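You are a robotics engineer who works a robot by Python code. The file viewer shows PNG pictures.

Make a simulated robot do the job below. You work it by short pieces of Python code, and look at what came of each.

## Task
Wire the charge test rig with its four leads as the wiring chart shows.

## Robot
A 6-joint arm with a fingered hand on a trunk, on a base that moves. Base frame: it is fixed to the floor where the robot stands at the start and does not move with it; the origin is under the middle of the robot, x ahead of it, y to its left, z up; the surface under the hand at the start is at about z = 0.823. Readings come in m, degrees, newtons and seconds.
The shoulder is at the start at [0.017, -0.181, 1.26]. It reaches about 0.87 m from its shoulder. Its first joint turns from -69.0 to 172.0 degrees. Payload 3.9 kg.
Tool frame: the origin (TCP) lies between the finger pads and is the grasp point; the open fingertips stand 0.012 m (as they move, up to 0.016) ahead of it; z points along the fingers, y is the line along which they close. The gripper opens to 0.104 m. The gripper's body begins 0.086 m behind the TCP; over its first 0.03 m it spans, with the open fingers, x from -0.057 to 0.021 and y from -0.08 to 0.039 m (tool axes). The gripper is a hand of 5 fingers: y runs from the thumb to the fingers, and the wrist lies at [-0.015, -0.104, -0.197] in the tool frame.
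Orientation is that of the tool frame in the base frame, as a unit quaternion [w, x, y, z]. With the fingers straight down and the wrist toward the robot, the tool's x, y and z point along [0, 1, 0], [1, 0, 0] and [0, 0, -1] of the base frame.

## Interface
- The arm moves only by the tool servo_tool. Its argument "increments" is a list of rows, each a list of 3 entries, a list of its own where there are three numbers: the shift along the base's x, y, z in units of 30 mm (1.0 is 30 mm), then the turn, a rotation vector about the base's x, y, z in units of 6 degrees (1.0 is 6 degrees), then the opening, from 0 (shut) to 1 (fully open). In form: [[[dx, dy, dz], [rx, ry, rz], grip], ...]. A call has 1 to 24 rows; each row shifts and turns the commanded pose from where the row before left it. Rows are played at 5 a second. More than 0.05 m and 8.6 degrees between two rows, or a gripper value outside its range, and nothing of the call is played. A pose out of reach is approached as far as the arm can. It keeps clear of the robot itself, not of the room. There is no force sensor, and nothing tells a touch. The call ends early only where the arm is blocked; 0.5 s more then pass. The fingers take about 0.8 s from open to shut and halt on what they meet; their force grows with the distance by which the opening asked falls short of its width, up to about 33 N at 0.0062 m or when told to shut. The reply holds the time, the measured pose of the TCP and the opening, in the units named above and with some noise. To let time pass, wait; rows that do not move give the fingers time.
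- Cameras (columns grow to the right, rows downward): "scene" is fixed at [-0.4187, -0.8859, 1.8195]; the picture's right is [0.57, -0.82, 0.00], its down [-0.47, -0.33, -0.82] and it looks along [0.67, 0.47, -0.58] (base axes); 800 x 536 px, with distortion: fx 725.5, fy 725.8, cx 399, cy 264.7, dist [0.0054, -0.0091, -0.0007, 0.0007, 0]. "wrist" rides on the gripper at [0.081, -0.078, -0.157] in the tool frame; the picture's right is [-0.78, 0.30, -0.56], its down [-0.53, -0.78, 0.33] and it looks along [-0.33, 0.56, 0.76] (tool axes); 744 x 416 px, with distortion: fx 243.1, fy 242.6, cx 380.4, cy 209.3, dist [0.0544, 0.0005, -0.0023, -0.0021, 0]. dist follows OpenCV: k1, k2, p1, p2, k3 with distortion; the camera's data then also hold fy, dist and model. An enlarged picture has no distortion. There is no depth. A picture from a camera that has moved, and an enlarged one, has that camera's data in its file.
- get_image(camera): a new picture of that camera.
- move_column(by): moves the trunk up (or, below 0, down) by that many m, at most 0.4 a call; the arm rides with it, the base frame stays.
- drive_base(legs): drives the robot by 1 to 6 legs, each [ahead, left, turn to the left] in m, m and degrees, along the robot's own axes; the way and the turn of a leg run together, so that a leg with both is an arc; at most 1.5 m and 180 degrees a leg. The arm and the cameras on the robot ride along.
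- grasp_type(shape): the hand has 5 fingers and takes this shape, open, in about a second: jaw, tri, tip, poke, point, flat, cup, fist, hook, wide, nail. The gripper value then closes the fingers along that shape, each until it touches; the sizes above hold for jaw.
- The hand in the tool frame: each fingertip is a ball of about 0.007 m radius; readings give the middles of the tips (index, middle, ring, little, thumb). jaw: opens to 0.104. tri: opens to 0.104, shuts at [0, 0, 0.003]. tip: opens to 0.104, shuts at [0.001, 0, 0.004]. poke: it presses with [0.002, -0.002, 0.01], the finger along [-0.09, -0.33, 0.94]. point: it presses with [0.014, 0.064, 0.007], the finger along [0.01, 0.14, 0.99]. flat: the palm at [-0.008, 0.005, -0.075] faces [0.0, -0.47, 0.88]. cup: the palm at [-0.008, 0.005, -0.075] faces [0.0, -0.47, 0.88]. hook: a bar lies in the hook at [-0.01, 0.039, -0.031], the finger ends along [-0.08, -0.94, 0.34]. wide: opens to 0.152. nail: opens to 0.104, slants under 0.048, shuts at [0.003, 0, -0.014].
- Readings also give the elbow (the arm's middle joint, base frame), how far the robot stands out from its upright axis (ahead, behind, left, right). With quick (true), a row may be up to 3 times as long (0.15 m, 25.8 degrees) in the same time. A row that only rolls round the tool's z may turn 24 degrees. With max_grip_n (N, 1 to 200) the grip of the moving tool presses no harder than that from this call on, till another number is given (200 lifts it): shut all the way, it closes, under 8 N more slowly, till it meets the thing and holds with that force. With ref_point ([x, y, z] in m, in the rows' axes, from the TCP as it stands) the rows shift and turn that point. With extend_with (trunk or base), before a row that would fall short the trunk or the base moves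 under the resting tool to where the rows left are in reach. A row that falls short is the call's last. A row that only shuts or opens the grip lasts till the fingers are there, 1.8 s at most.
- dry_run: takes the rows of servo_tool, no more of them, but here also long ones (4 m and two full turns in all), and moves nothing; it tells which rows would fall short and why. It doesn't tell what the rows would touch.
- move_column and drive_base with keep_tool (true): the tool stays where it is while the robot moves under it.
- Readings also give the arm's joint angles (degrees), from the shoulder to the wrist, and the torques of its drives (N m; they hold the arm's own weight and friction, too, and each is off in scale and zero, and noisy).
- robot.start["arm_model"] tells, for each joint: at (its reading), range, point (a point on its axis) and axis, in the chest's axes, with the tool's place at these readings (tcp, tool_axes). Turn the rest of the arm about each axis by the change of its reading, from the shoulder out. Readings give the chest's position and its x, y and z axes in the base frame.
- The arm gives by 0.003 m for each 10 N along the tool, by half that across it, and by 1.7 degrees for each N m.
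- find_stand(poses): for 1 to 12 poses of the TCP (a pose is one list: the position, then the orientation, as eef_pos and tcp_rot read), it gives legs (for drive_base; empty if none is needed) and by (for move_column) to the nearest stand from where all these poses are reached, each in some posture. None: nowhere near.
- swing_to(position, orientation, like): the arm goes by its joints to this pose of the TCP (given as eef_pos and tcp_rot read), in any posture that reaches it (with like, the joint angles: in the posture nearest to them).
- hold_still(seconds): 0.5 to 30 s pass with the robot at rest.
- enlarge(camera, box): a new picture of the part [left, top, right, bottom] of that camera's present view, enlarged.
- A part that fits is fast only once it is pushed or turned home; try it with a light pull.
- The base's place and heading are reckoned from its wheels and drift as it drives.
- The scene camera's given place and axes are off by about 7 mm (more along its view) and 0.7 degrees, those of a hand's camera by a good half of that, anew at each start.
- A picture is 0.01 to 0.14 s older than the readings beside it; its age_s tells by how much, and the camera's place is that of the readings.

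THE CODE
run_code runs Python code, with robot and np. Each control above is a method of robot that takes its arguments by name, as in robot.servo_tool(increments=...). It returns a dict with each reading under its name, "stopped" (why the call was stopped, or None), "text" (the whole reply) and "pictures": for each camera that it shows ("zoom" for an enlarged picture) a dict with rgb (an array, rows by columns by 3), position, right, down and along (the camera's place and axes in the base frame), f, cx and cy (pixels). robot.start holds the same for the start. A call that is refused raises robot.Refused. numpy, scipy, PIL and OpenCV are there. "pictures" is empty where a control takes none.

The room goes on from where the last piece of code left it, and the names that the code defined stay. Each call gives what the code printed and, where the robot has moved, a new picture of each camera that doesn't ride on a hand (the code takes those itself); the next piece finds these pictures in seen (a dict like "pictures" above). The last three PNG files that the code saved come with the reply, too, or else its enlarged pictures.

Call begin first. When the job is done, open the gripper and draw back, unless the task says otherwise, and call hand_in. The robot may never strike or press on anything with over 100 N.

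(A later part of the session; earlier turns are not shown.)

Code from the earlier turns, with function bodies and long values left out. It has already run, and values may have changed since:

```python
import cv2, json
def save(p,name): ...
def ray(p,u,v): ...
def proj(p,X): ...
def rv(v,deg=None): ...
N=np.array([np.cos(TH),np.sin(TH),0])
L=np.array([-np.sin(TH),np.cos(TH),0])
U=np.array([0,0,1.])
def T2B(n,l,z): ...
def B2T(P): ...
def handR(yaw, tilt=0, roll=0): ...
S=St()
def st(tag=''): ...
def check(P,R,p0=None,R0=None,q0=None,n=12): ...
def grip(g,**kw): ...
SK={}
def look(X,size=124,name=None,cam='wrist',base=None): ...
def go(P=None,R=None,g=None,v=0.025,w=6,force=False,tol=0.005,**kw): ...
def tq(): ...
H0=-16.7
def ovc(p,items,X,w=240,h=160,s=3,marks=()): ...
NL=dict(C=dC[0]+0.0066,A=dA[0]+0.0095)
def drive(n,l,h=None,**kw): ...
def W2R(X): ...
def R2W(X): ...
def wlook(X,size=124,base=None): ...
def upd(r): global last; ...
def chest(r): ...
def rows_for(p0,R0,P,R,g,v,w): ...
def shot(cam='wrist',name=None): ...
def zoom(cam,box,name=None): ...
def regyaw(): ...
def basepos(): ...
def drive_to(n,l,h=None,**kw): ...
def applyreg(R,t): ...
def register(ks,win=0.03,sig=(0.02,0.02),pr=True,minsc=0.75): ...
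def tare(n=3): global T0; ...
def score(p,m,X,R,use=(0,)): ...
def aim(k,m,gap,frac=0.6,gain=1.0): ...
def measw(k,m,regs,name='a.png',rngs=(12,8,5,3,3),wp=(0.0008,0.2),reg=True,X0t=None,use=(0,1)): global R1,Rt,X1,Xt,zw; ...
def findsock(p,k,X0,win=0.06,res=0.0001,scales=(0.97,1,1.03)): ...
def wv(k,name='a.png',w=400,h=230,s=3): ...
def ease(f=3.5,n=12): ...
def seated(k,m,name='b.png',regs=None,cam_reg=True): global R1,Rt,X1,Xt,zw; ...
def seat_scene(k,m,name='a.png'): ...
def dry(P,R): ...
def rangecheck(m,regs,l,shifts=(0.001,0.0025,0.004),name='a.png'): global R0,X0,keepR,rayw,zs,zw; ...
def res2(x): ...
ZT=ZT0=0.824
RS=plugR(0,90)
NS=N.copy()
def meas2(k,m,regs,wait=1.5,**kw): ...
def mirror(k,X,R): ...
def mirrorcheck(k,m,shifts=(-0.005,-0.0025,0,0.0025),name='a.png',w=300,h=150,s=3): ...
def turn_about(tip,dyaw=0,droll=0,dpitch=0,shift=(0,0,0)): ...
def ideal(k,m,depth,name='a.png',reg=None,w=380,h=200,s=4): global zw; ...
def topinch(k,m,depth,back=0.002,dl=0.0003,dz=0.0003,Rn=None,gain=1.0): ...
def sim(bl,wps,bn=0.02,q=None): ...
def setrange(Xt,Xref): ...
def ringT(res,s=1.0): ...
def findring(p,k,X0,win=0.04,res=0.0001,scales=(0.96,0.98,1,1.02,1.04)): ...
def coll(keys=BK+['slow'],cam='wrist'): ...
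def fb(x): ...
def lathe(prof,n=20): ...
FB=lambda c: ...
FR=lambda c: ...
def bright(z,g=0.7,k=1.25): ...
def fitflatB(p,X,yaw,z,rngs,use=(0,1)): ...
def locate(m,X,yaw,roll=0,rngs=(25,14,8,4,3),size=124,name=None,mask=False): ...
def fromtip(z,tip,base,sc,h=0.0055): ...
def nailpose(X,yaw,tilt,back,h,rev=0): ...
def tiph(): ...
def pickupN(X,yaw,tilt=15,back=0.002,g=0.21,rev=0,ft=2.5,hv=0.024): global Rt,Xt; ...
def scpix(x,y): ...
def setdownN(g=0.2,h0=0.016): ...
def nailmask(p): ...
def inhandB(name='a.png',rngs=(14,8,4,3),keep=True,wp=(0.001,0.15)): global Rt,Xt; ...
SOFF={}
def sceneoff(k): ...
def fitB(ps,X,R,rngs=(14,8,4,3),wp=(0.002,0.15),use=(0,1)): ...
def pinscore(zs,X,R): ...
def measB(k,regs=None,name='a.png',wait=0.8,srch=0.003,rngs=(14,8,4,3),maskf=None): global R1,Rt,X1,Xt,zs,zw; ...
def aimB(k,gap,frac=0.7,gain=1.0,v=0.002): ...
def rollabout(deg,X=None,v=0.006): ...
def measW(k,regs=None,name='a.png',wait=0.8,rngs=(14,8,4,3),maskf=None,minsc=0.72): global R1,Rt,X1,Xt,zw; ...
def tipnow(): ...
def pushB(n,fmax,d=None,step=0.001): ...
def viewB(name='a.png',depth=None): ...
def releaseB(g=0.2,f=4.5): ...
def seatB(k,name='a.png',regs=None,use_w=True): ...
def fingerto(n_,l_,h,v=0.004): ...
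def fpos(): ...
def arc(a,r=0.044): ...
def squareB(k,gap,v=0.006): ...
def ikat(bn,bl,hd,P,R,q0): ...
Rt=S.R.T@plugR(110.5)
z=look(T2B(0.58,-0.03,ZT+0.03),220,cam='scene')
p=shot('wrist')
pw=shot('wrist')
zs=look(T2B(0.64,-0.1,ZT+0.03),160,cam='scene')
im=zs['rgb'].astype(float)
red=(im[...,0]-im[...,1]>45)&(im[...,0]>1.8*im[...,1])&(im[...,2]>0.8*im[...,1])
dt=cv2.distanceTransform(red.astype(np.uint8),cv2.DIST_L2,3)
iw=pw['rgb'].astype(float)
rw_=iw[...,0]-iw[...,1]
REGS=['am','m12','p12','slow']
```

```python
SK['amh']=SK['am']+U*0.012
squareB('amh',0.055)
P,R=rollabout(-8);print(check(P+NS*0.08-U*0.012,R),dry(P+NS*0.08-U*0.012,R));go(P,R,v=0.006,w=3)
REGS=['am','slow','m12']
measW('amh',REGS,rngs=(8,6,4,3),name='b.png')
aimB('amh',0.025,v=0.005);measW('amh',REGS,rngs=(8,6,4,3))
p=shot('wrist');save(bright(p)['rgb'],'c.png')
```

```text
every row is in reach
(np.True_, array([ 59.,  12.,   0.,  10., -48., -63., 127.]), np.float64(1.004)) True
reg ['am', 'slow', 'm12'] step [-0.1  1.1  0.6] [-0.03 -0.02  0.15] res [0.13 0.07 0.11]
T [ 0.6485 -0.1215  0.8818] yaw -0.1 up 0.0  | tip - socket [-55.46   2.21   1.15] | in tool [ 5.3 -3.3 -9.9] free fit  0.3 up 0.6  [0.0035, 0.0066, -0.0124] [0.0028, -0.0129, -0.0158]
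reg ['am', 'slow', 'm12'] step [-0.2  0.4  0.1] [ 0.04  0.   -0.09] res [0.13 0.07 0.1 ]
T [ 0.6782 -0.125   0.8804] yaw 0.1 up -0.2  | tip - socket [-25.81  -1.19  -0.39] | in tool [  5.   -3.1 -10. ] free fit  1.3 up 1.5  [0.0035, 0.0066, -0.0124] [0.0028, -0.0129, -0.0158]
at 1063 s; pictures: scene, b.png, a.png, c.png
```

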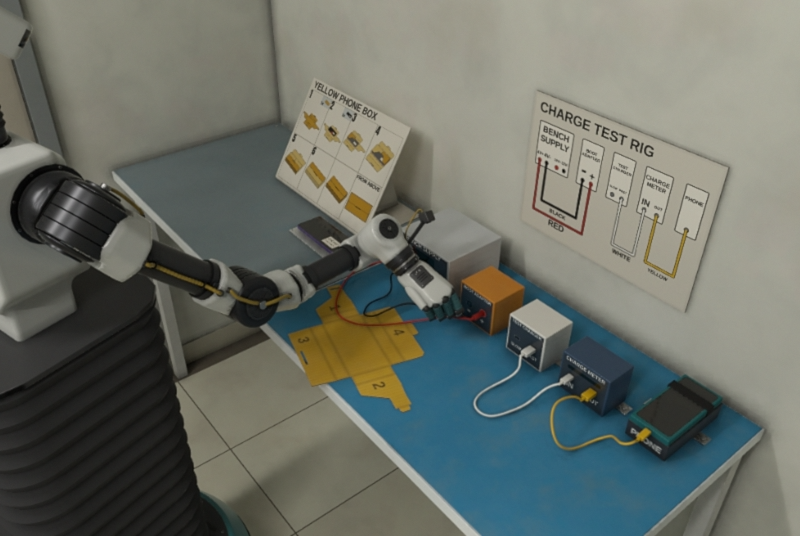

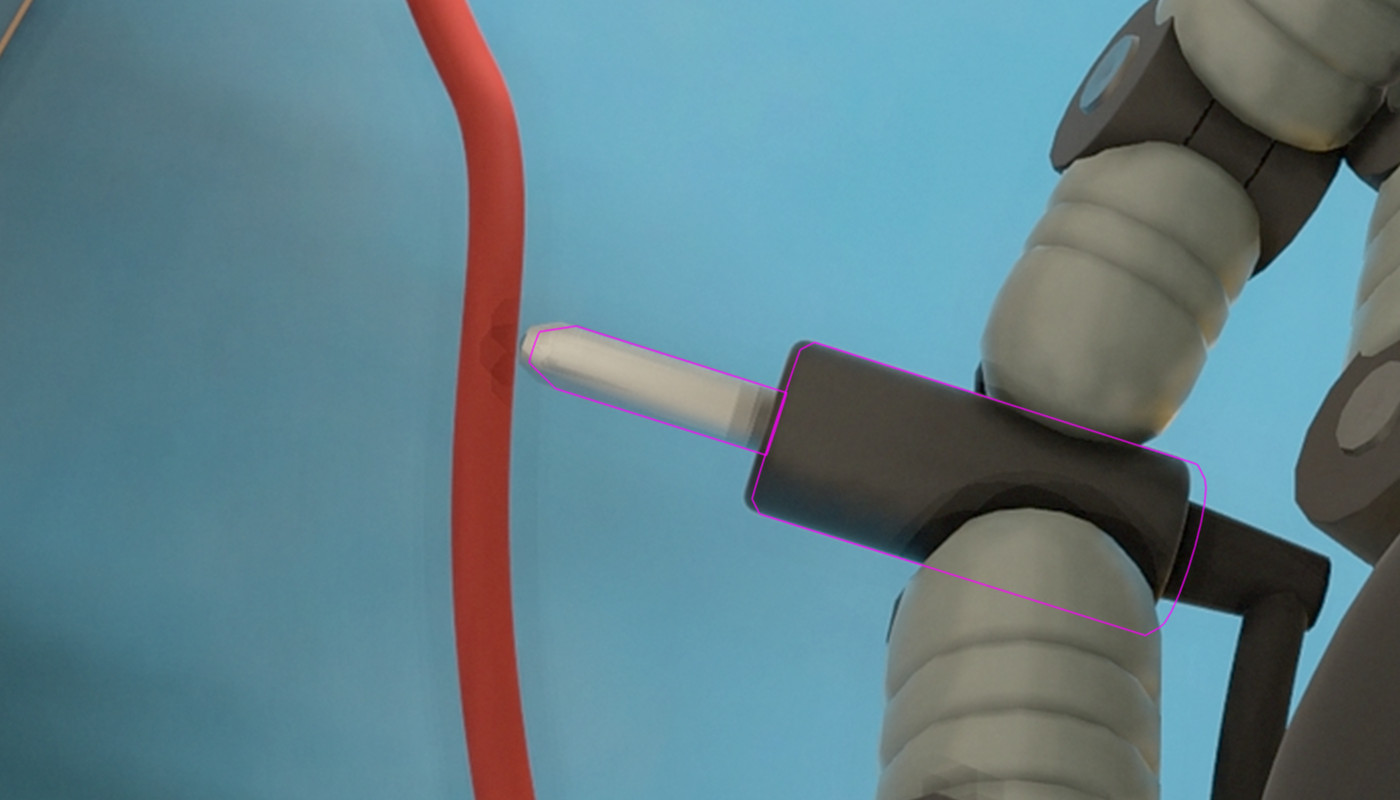

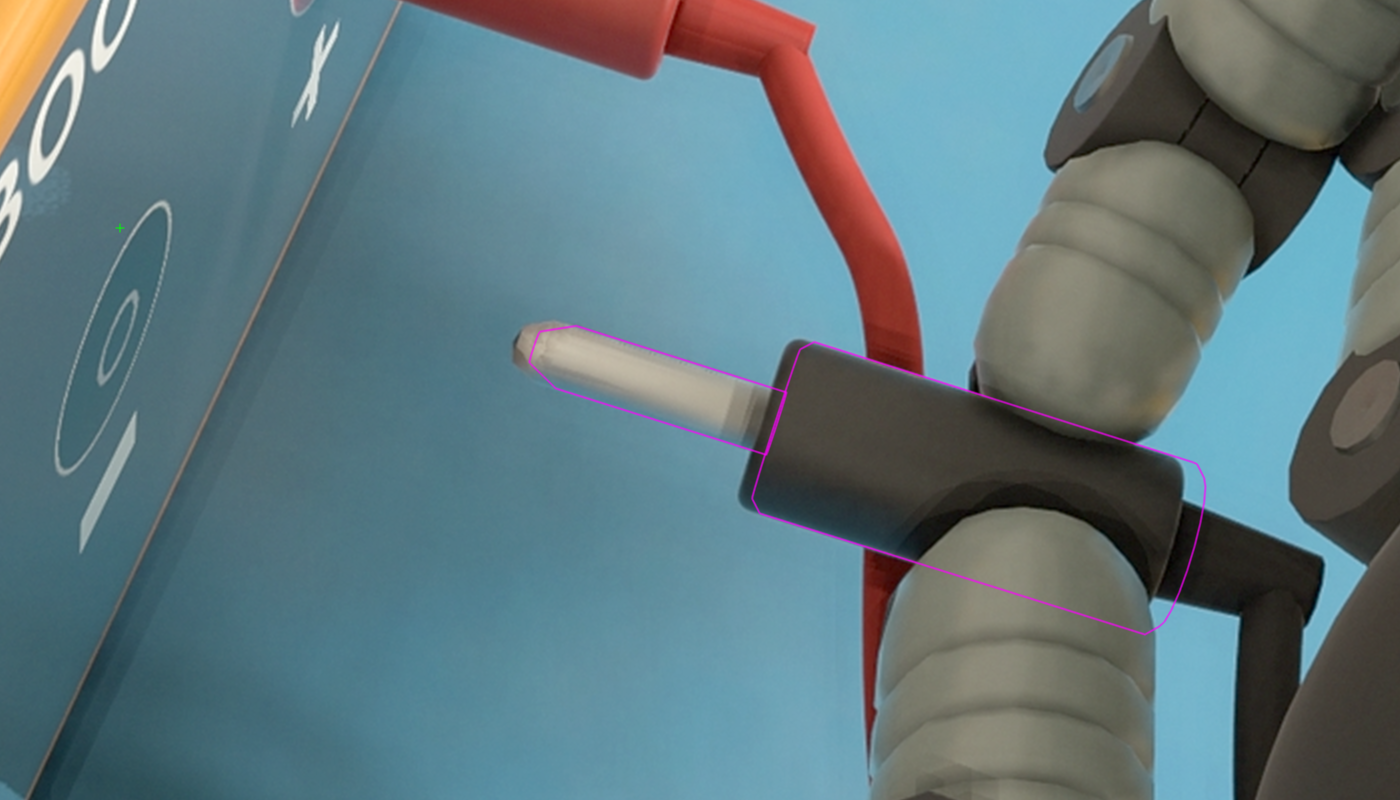

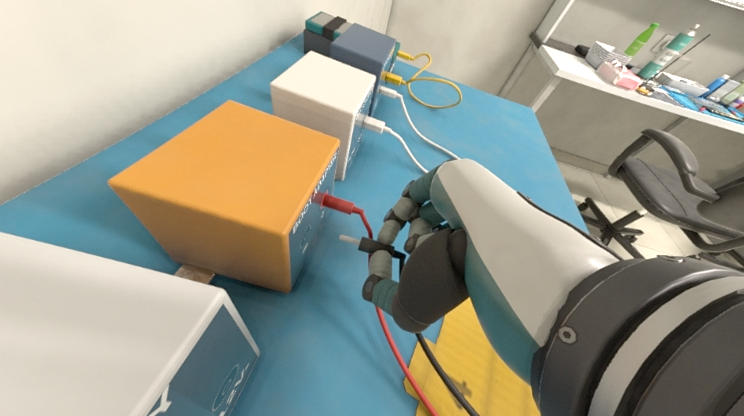

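```python
go(S.cp-NS*0.045+L*0.02+U*0.003,v=0.008)
Rk=S.cR.copy()
drive(0.016,0.17);st()
register(REGS,win=0.06);register(REGS,sig=(0.003,0.004))
Xt=np.array([0.0059,-0.0034,-0.0096])
squareB('amh',0.04)
print(check(S.cp+NS*0.065-U*0.012,S.cR))
measW('amh',REGS,rngs=(14,8,4,3),name='b.png')
```

```text
base (array([0.0182, 0.1641]), np.float64(-0.8272326312381963)) 1066.4
 T [ 0.6586 -0.1323  0.8725] err [0. 0. 0.] rot err [0. 0. 0.] w 0.0043 q [ 29.2  10.7  67.6 -39.9 -87.4 110.5] elb [0.28 0.   0.98] t 1067.3
reg ['am', 'slow', 'm12'] step [-0.4  0.2 -0.1] [ 0.   -0.   -0.04] res [0.15 0.06 0.1 ]
reg ['am', 'slow', 'm12'] step [ 0.  0. -0.] [-0.  0.  0.] res [0.15 0.06 0.09]
(np.True_, array([ 46.,  10.,   0.,  36., -44., -74., 119.]), np.float64(0.992))
miss slow 0.72
reg ['am', 'm12'] step [ 0.1 -0.5  0.5] [-0.05 -0.01  0.06] res [0.13 0.11]
T [ 0.6641 -0.126   0.8804] yaw -0.2 up -0.3  | tip - socket [-39.9   -2.34  -0.41] | in tool [ 5.3 -3.2 -9.9] free fit  -0.1 up -0.1  [0.0035, 0.0066, -0.0124] [0.0028, -0.0129, -0.0158]
at 1069 s; pictures: scene, b.png
```

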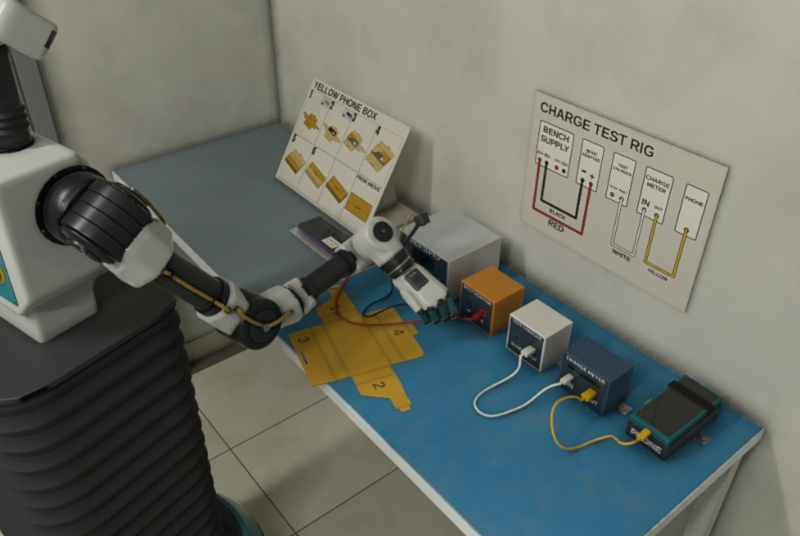

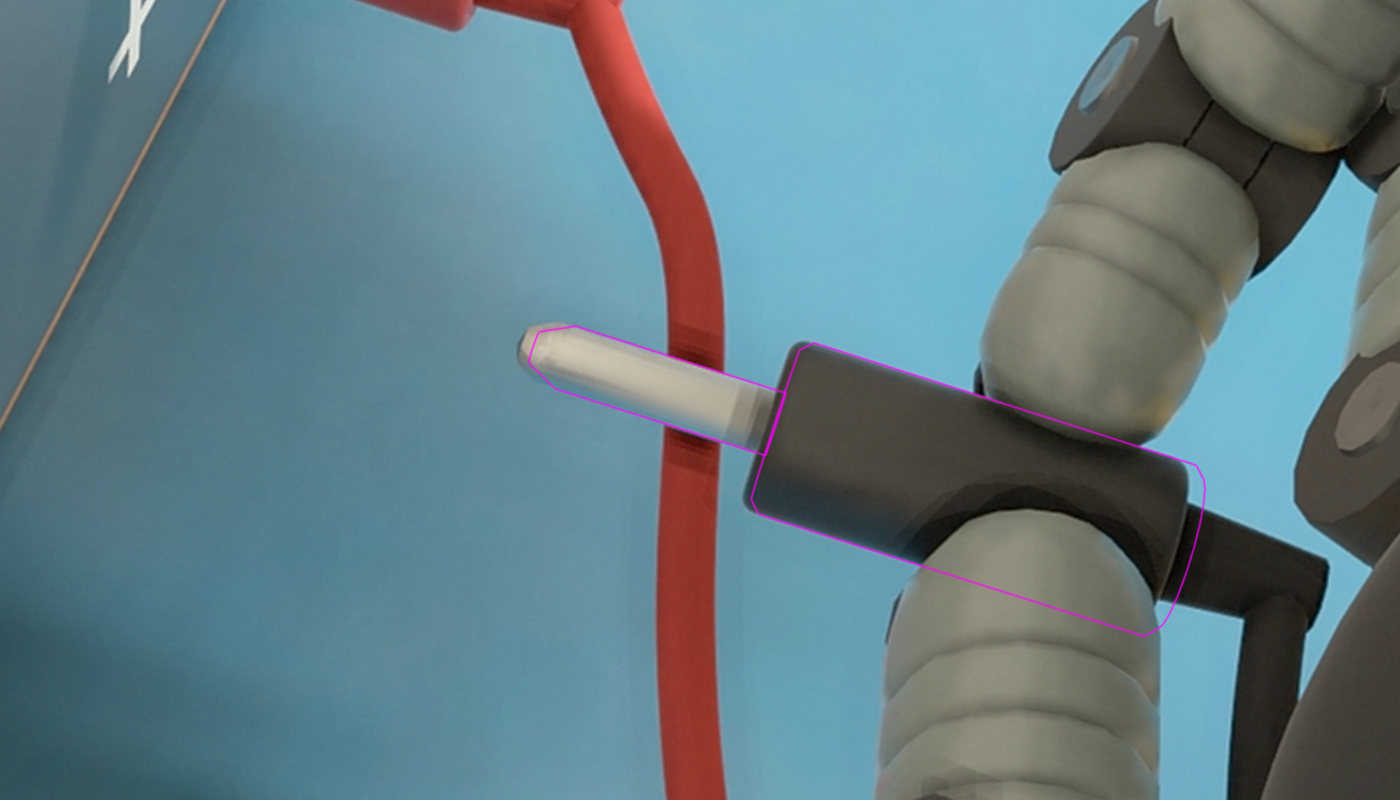

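```python
FEAT=lambda c:-(c[...,2]+c[...,1])/2
Xt=setrange(Xt,[0.0059,-0.0035,-0.0096])
measW('amh',REGS,rngs=(14,8,4,3),name='b.png',minsc=0.68)
aimB('amh',0.018,v=0.004);measW('amh',REGS,rngs=(10,6,4,3),minsc=0.68)
```

```text
reg ['am', 'slow', 'm12'] step [ 0.1 -0.1 -0.1] [0.03 0.   0.08] res [0.18 0.06 0.13]
T [ 0.6648 -0.1262  0.8805] yaw 0.1 up -0.1  | tip - socket [-39.18  -2.44  -0.29] | in tool [ 5.9 -3.3 -9.7] free fit  -0.1 up -0.3  [0.0035, 0.0066, -0.0124] [0.0028, -0.0129, -0.0158]
miss slow 0.66
reg ['am', 'm12'] step [0.7 0.8 0.3] [-0.02 -0.   -0.03] res [0.13 0.12]
T [ 0.686  -0.1239  0.8802] yaw 0.3 up 0.0  | tip - socket [-17.98  -0.02  -0.5 ] | in tool [ 5.9 -3.2 -9.7] free fit  0.6 up 0.5  [0.0035, 0.0066, -0.0124] [0.0028, -0.0129, -0.0158]
at 1072 s; pictures: scene, b.png, a.png
```

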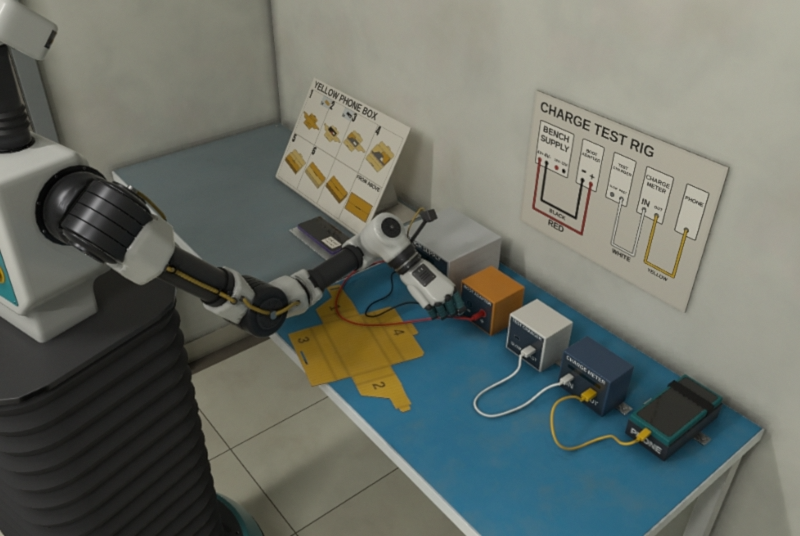

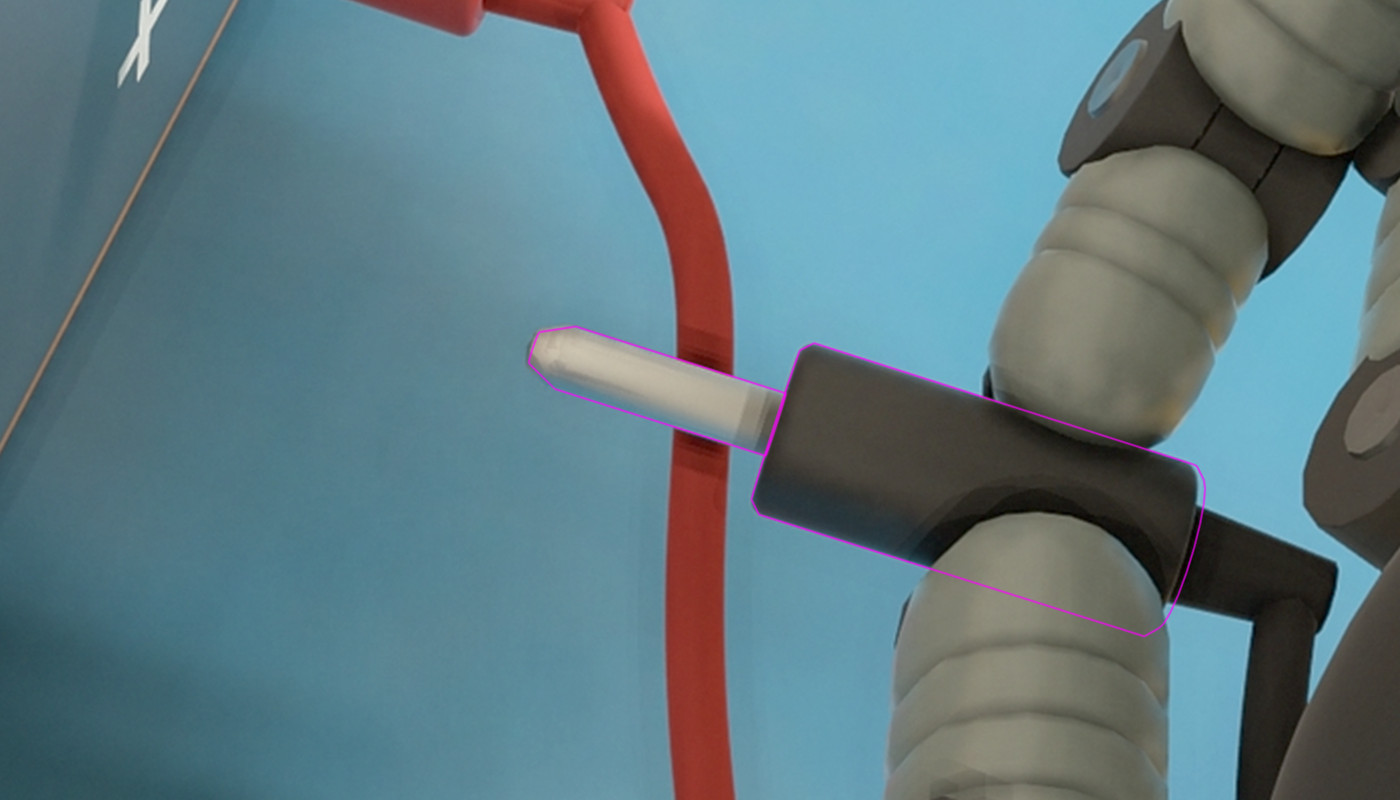

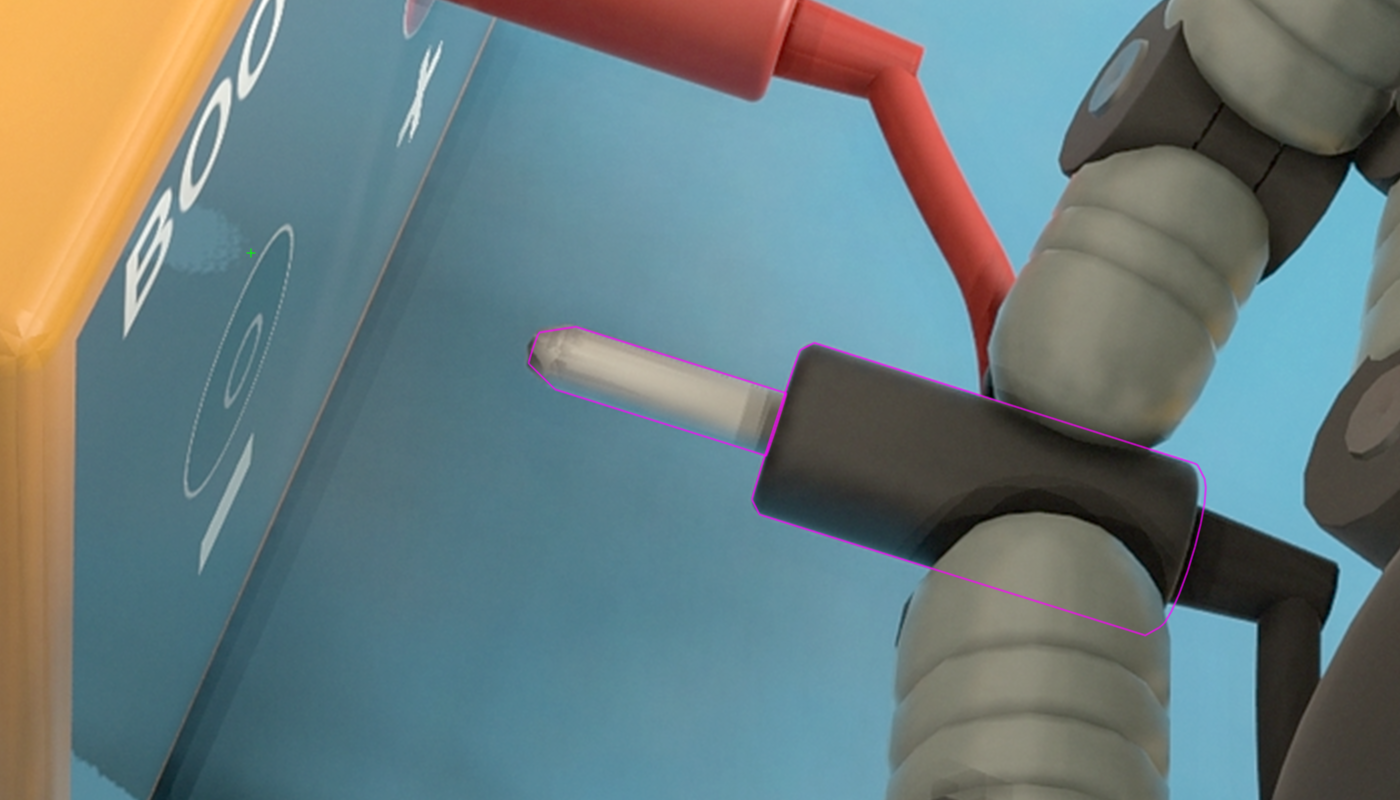

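```python
go(S.cp+NS*0.009,v=0.004);go(S.cp-U*0.0116,v=0.003)
measW('am',REGS,rngs=(10,6,4,3),minsc=0.68)
z=look(SK['am']-NS*0.02,133,cam='scene');save(bright(z)['rgb'],'b.png')
```

```text
miss am 0.45
miss slow 0.4
miss m12 0.62
T [ 0.6953 -0.1234  0.8706] yaw 0.4 up 0.0  | tip - socket [-8.68  0.56  1.89] | in tool [ 6.1 -3.2 -9.5] free fit  1.2 up 1.2  [0.0035, 0.0066, -0.0124] [0.0028, -0.0129, -0.0158]
at 1075 s; pictures: scene, a.png, b.png
```

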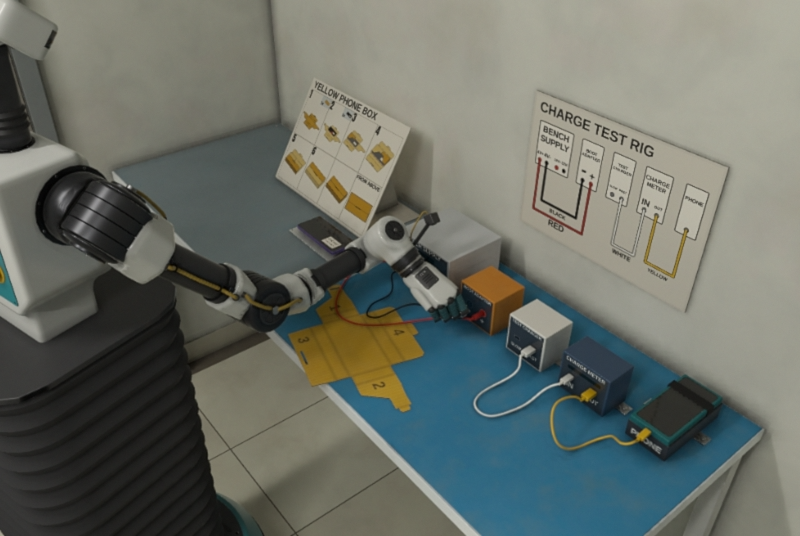

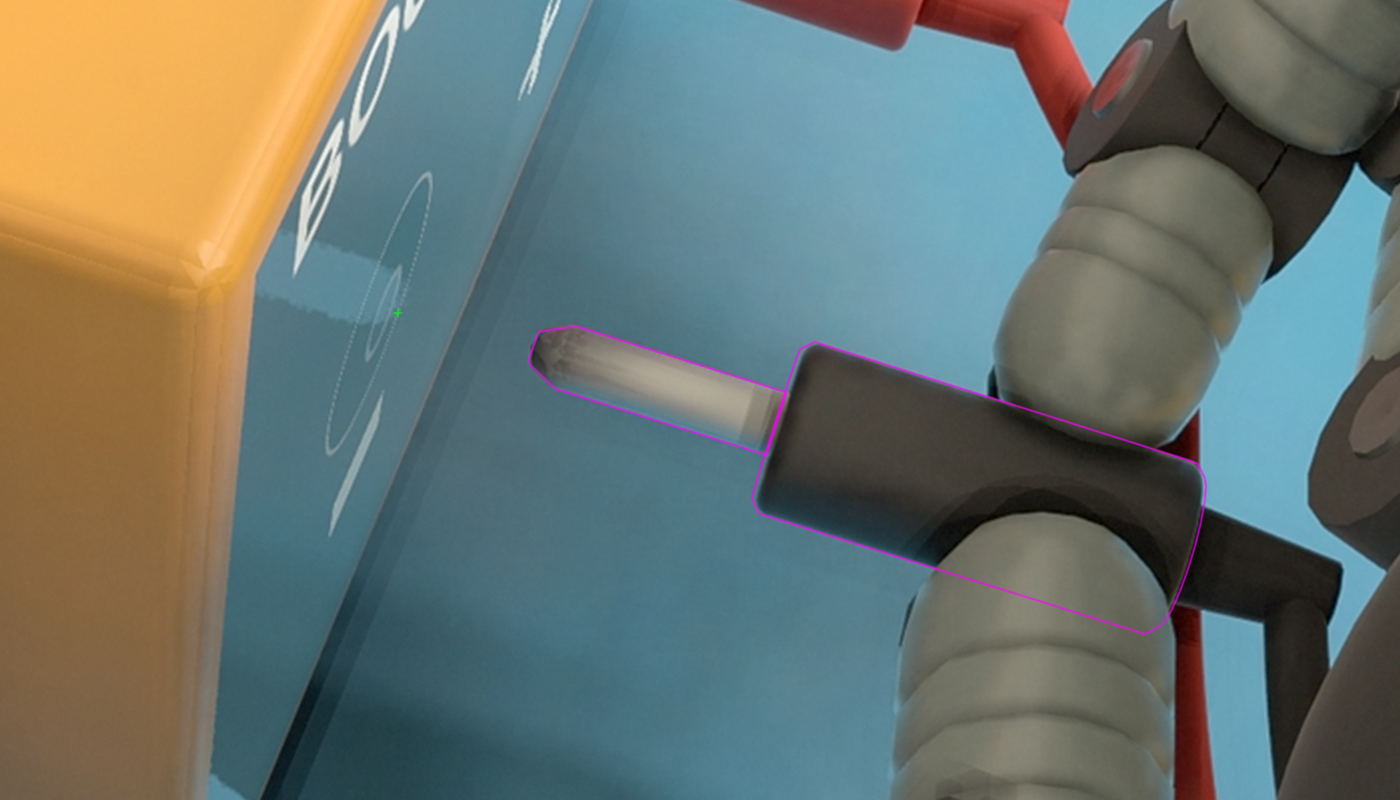

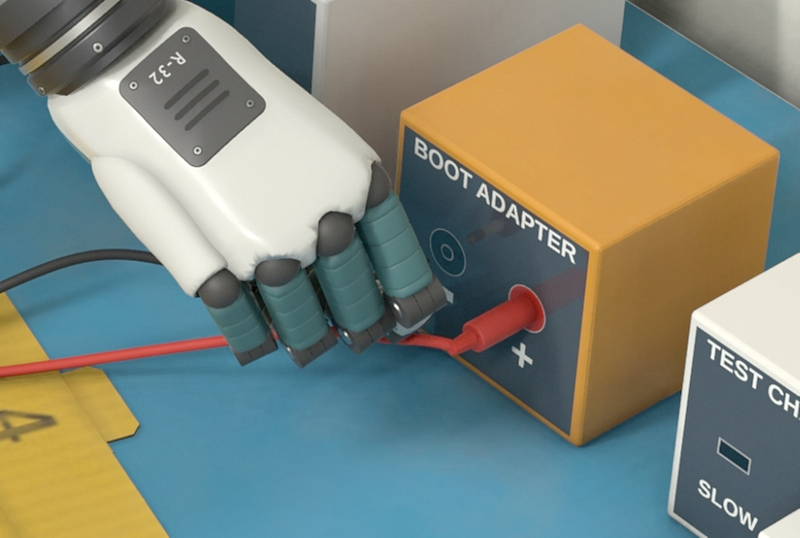

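```python
ts=[]
for i in range(5):
    upd(robot.hold_still(seconds=0.5));ts.append(tipnow())
print(np.round(ts,1),np.mean(ts,0).round(2));print('cmd',(B2T(S.cp+S.cR@(Xt+Rt[:,0]*NL['B'])-SK['am'])*1000).round(2))
zs=look(SK['am'],133,cam='scene');zs['position']=zs['position']+SOFF['am']
Xm=SK['am']+NS*(0.009+NL['B']);Rm=rv(U,180)@RS
save(ovc(bright(zs),[('B',Xm,Rm)],SK['am']+NS*0.008,w=130,h=100,s=9,marks=[SK['am']]),'a.png')
```

```text
[[-8.8  1.4  1.7]
 [-8.8  1.3  1.7]
 [-8.8  1.3  1.7]
 [-8.8  1.4  1.7]
 [-8.8  1.4  1.7]] [-8.81  1.31  1.74]
cmd [-8.77  2.56  1.48]
at 1077 s; pictures: scene, a.png
```

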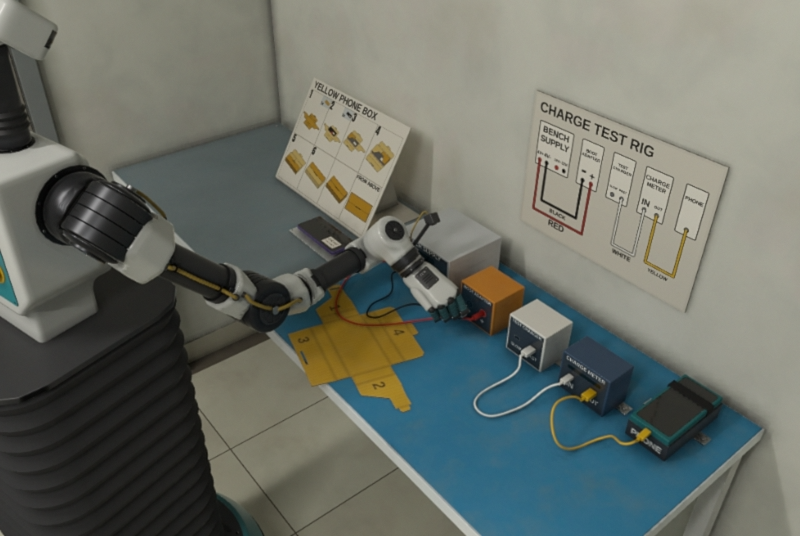

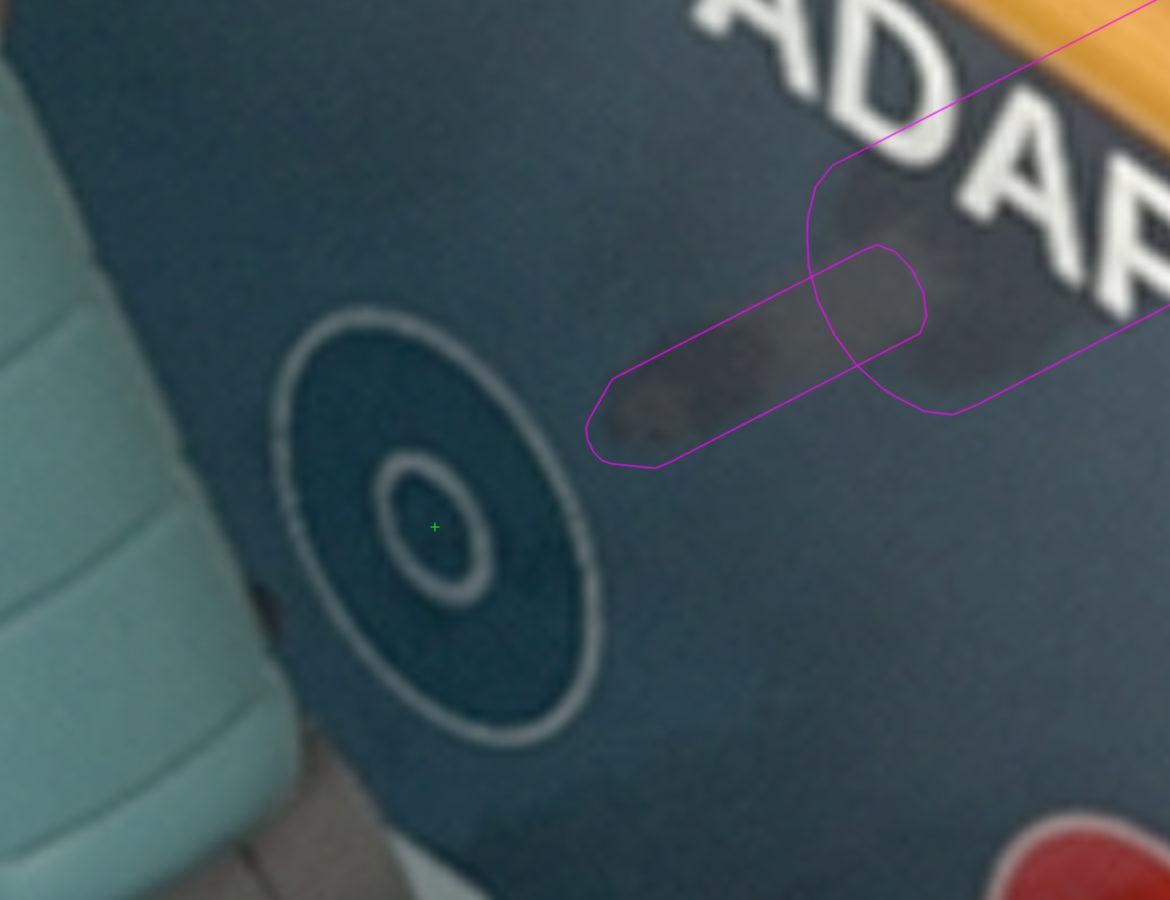

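```python
go(S.cp+NS*0.0058-U*0.0006-L*0.0003,v=0.002)
viewB('b.png',depth=-0.003)
tare(2);pushB(9,4.5);viewB('a.png',depth=0.005)
```

```text
0.0043 [0.0035, 0.0066, -0.0124] [0.0028, -0.0129, -0.0158]
0 [-1.4  0.7 -0.2] [-0.7 -1.1  0.7]
1 [-0.8 -0.1 -0.5] [-0.  -1.1 -0. ]
2 [-0.3  1.8 -0.1] [-0.5 -0.8  0.2]
3 [ 1.1  0.7 -1.7] [-0.3 -1.4 -0.3]
4 [ 1.5  0.8 -1.8] [-0.8 -1.  -0.2]
5 [2.7 1.  1. ] [ 0.1 -1.2 -0.3]
6 [2.7 1.2 1. ] [ 0.8 -0.9  0.3]
7 [ 4.  -0.2  0.7] [-1.8 -0.2 -0.1]
8 [ 6.7  0.  -0.3] [-2.6 -0.9  0. ]
0.0039 [0.0035, 0.0066, -0.0124] [0.0025, -0.0128, -0.0148]
at 1084 s; pictures: scene, b.png, a.png
```

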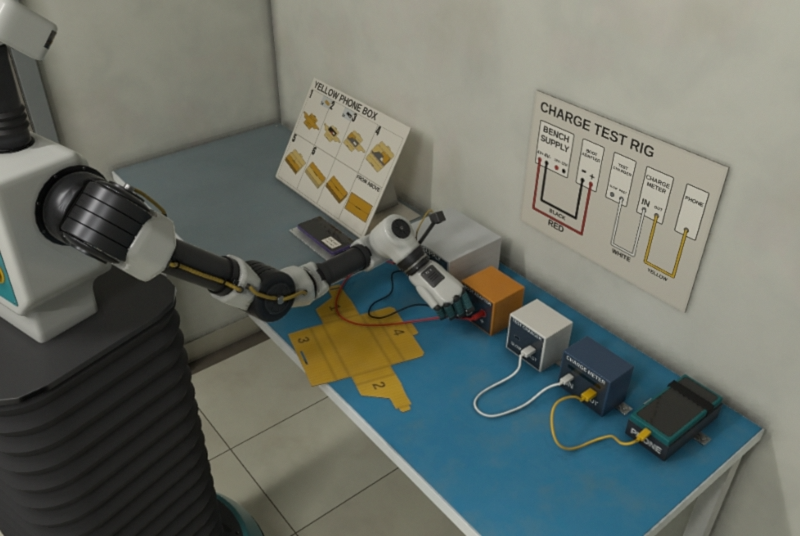

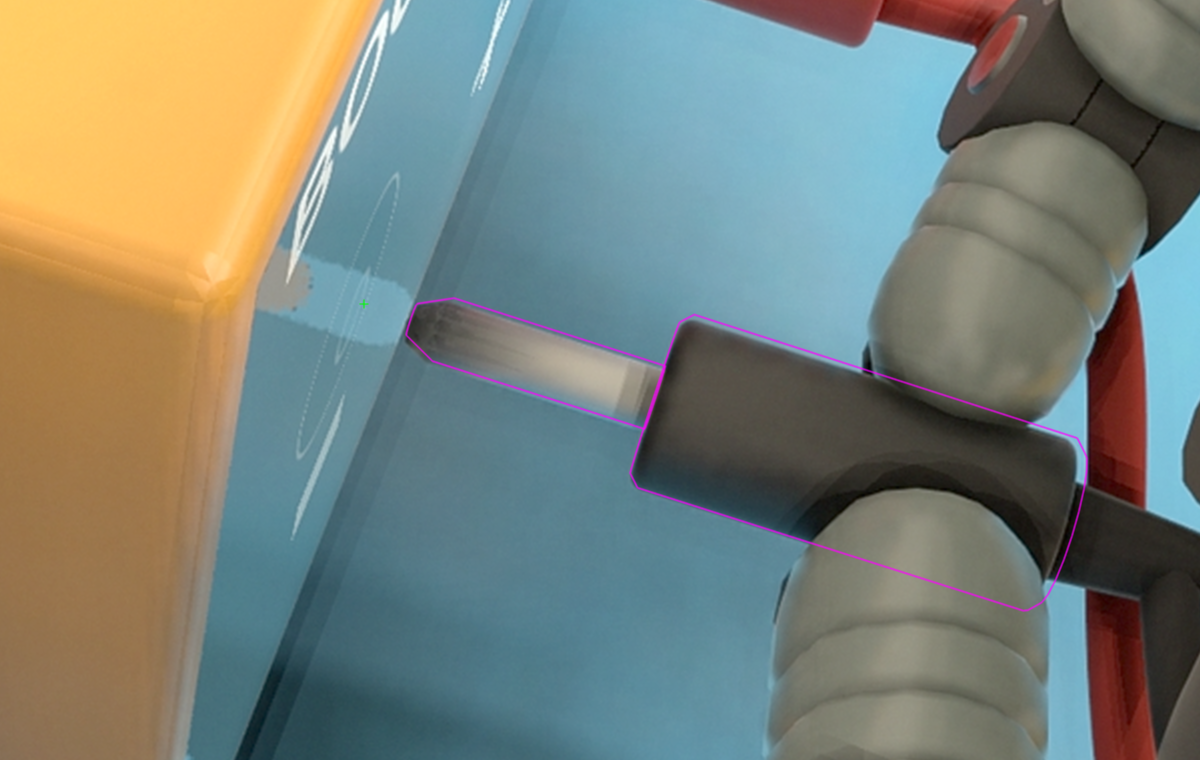

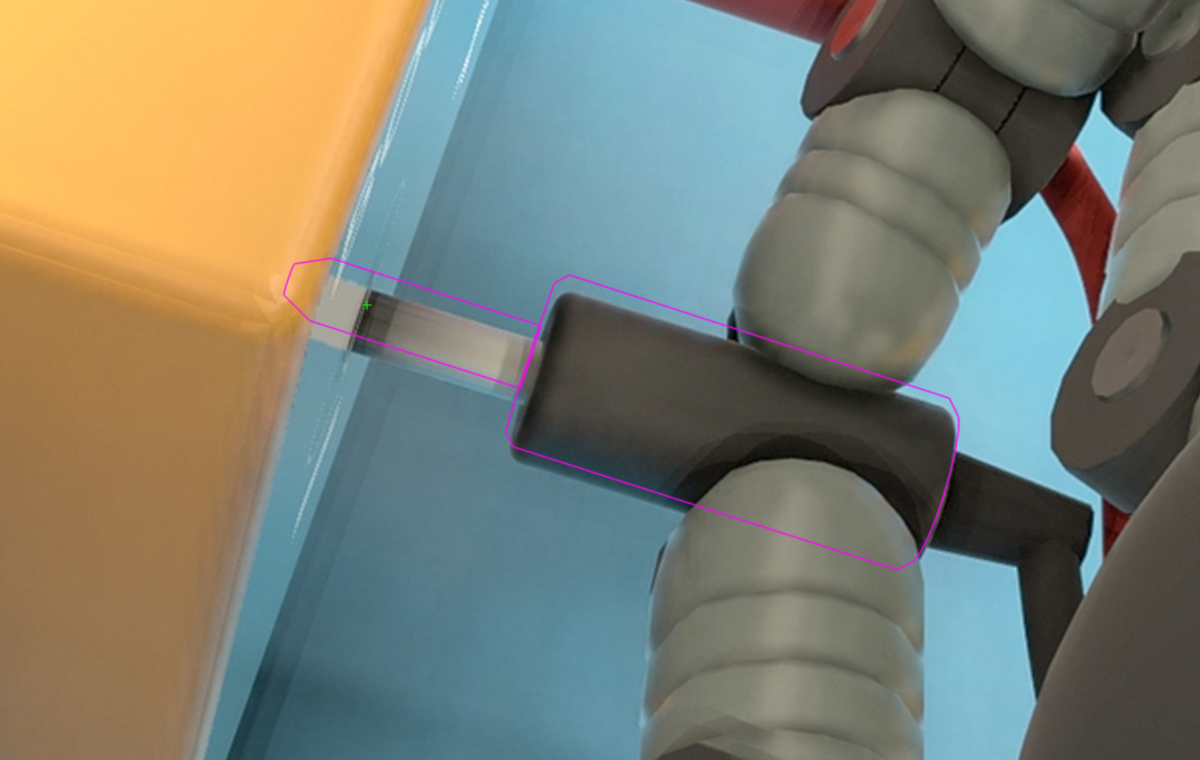

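```python
grip(0.0,max_grip_n=14);pushB(10,7);viewB('b.png',depth=0.011)
grip(0.0,max_grip_n=20);pushB(6,11);viewB('a.png',depth=0.012)
```

```text
0 [ 6.7  1.2 -0.5] [-4.1  0.4 -0.2]
1 [7.  0.9 0.1] [-3.  -0.4 -1.2]
2 [ 8.8  1.3 -0.6] [-3.4  0.4 -0.5]
3 [ 9.3  1.3 -0.5] [-3.6  0.5 -0.9]
4 [10.1  1.2  0.1] [-4.5 -0.  -0.1]
5 [10.1  1.2  0.1] [-4.5 -0.2 -0. ]
6 [11.   0.9 -0. ] [-7.4  0.3  0.9]
0.0023 [0.0035, 0.0066, -0.0124] [0.0025, -0.0128, -0.0148]
0 [11.1  0.8 -0. ] [-7.9  0.9 -1. ]
1 [13.2  0.8 -0.7] [-8.8  0.4 -1. ]
2 [13.2  0.8 -0.7] [-8.4  0.5 -0.6]
3 [13.4  0.2 -0.6] [-10.4  -0.5  -0.6]
4 [14.5  1.6 -1.6] [-10.8  -0.8  -0.1]
5 [15.2  0.3 -0.6] [-9.8  0.3 -0.9]
0.0022 [0.0035, 0.0064, -0.0131] [0.0003, -0.0137, -0.0153]
at 1091 s; pictures: scene, b.png, a.png
```

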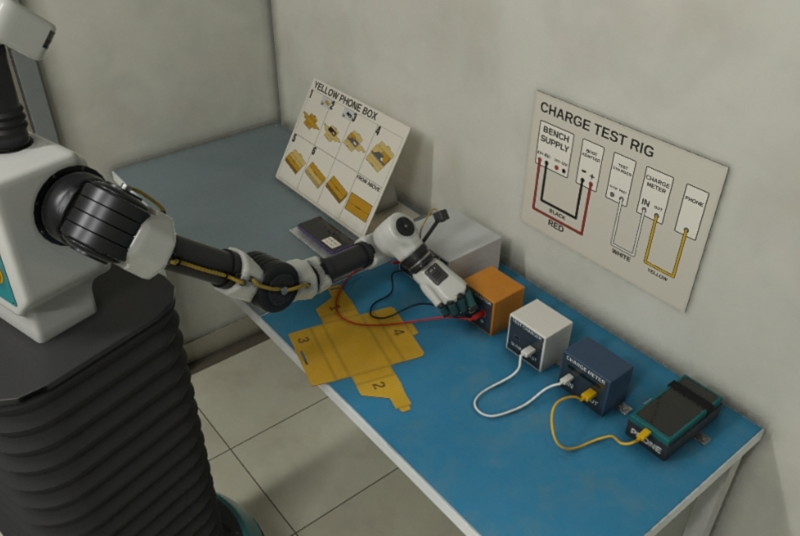

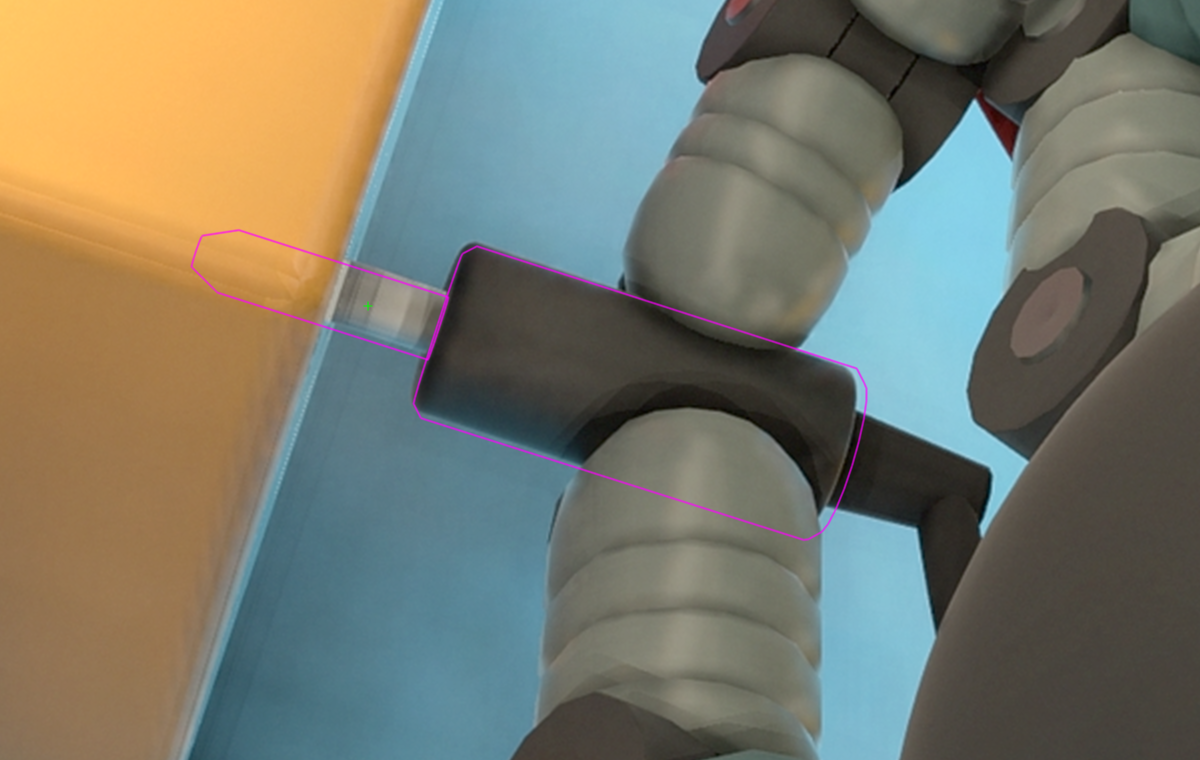

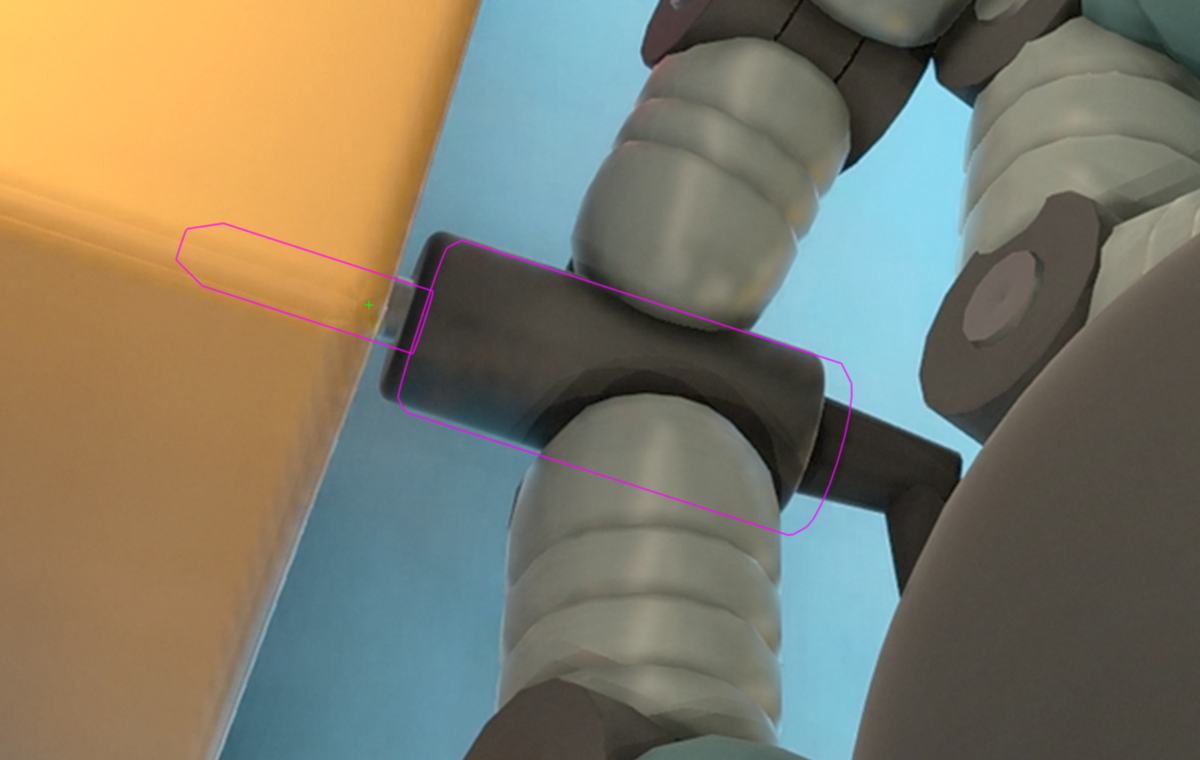

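```python
grip(0.0,max_grip_n=25); pushB(7,15.5);viewB('a.png',depth=0.0155)
```

```text
0 [17.5  1.5  0.2] [-9.5  1.7 -0.1]
1 [19.1  1.5 -1.5] [-9.7  2.2 -0. ]
2 [18.9  0.1 -1.3] [-10.9   0.6  -0.2]
3 [18.9  0.1 -1.3] [-12.9   1.9   0.3]
4 [19.   0.2 -1.3] [-12.9   0.3  -1.9]
5 [19.   0.2 -1.2] [-13.3   0.7  -0.7]
6 [19.2  0.2 -1.4] [-16.    0.1  -0.8]
0.0026 [0.0035, 0.0064, -0.0131] [0.0003, -0.0137, -0.0153]
at 1094 s; pictures: scene, a.png
```

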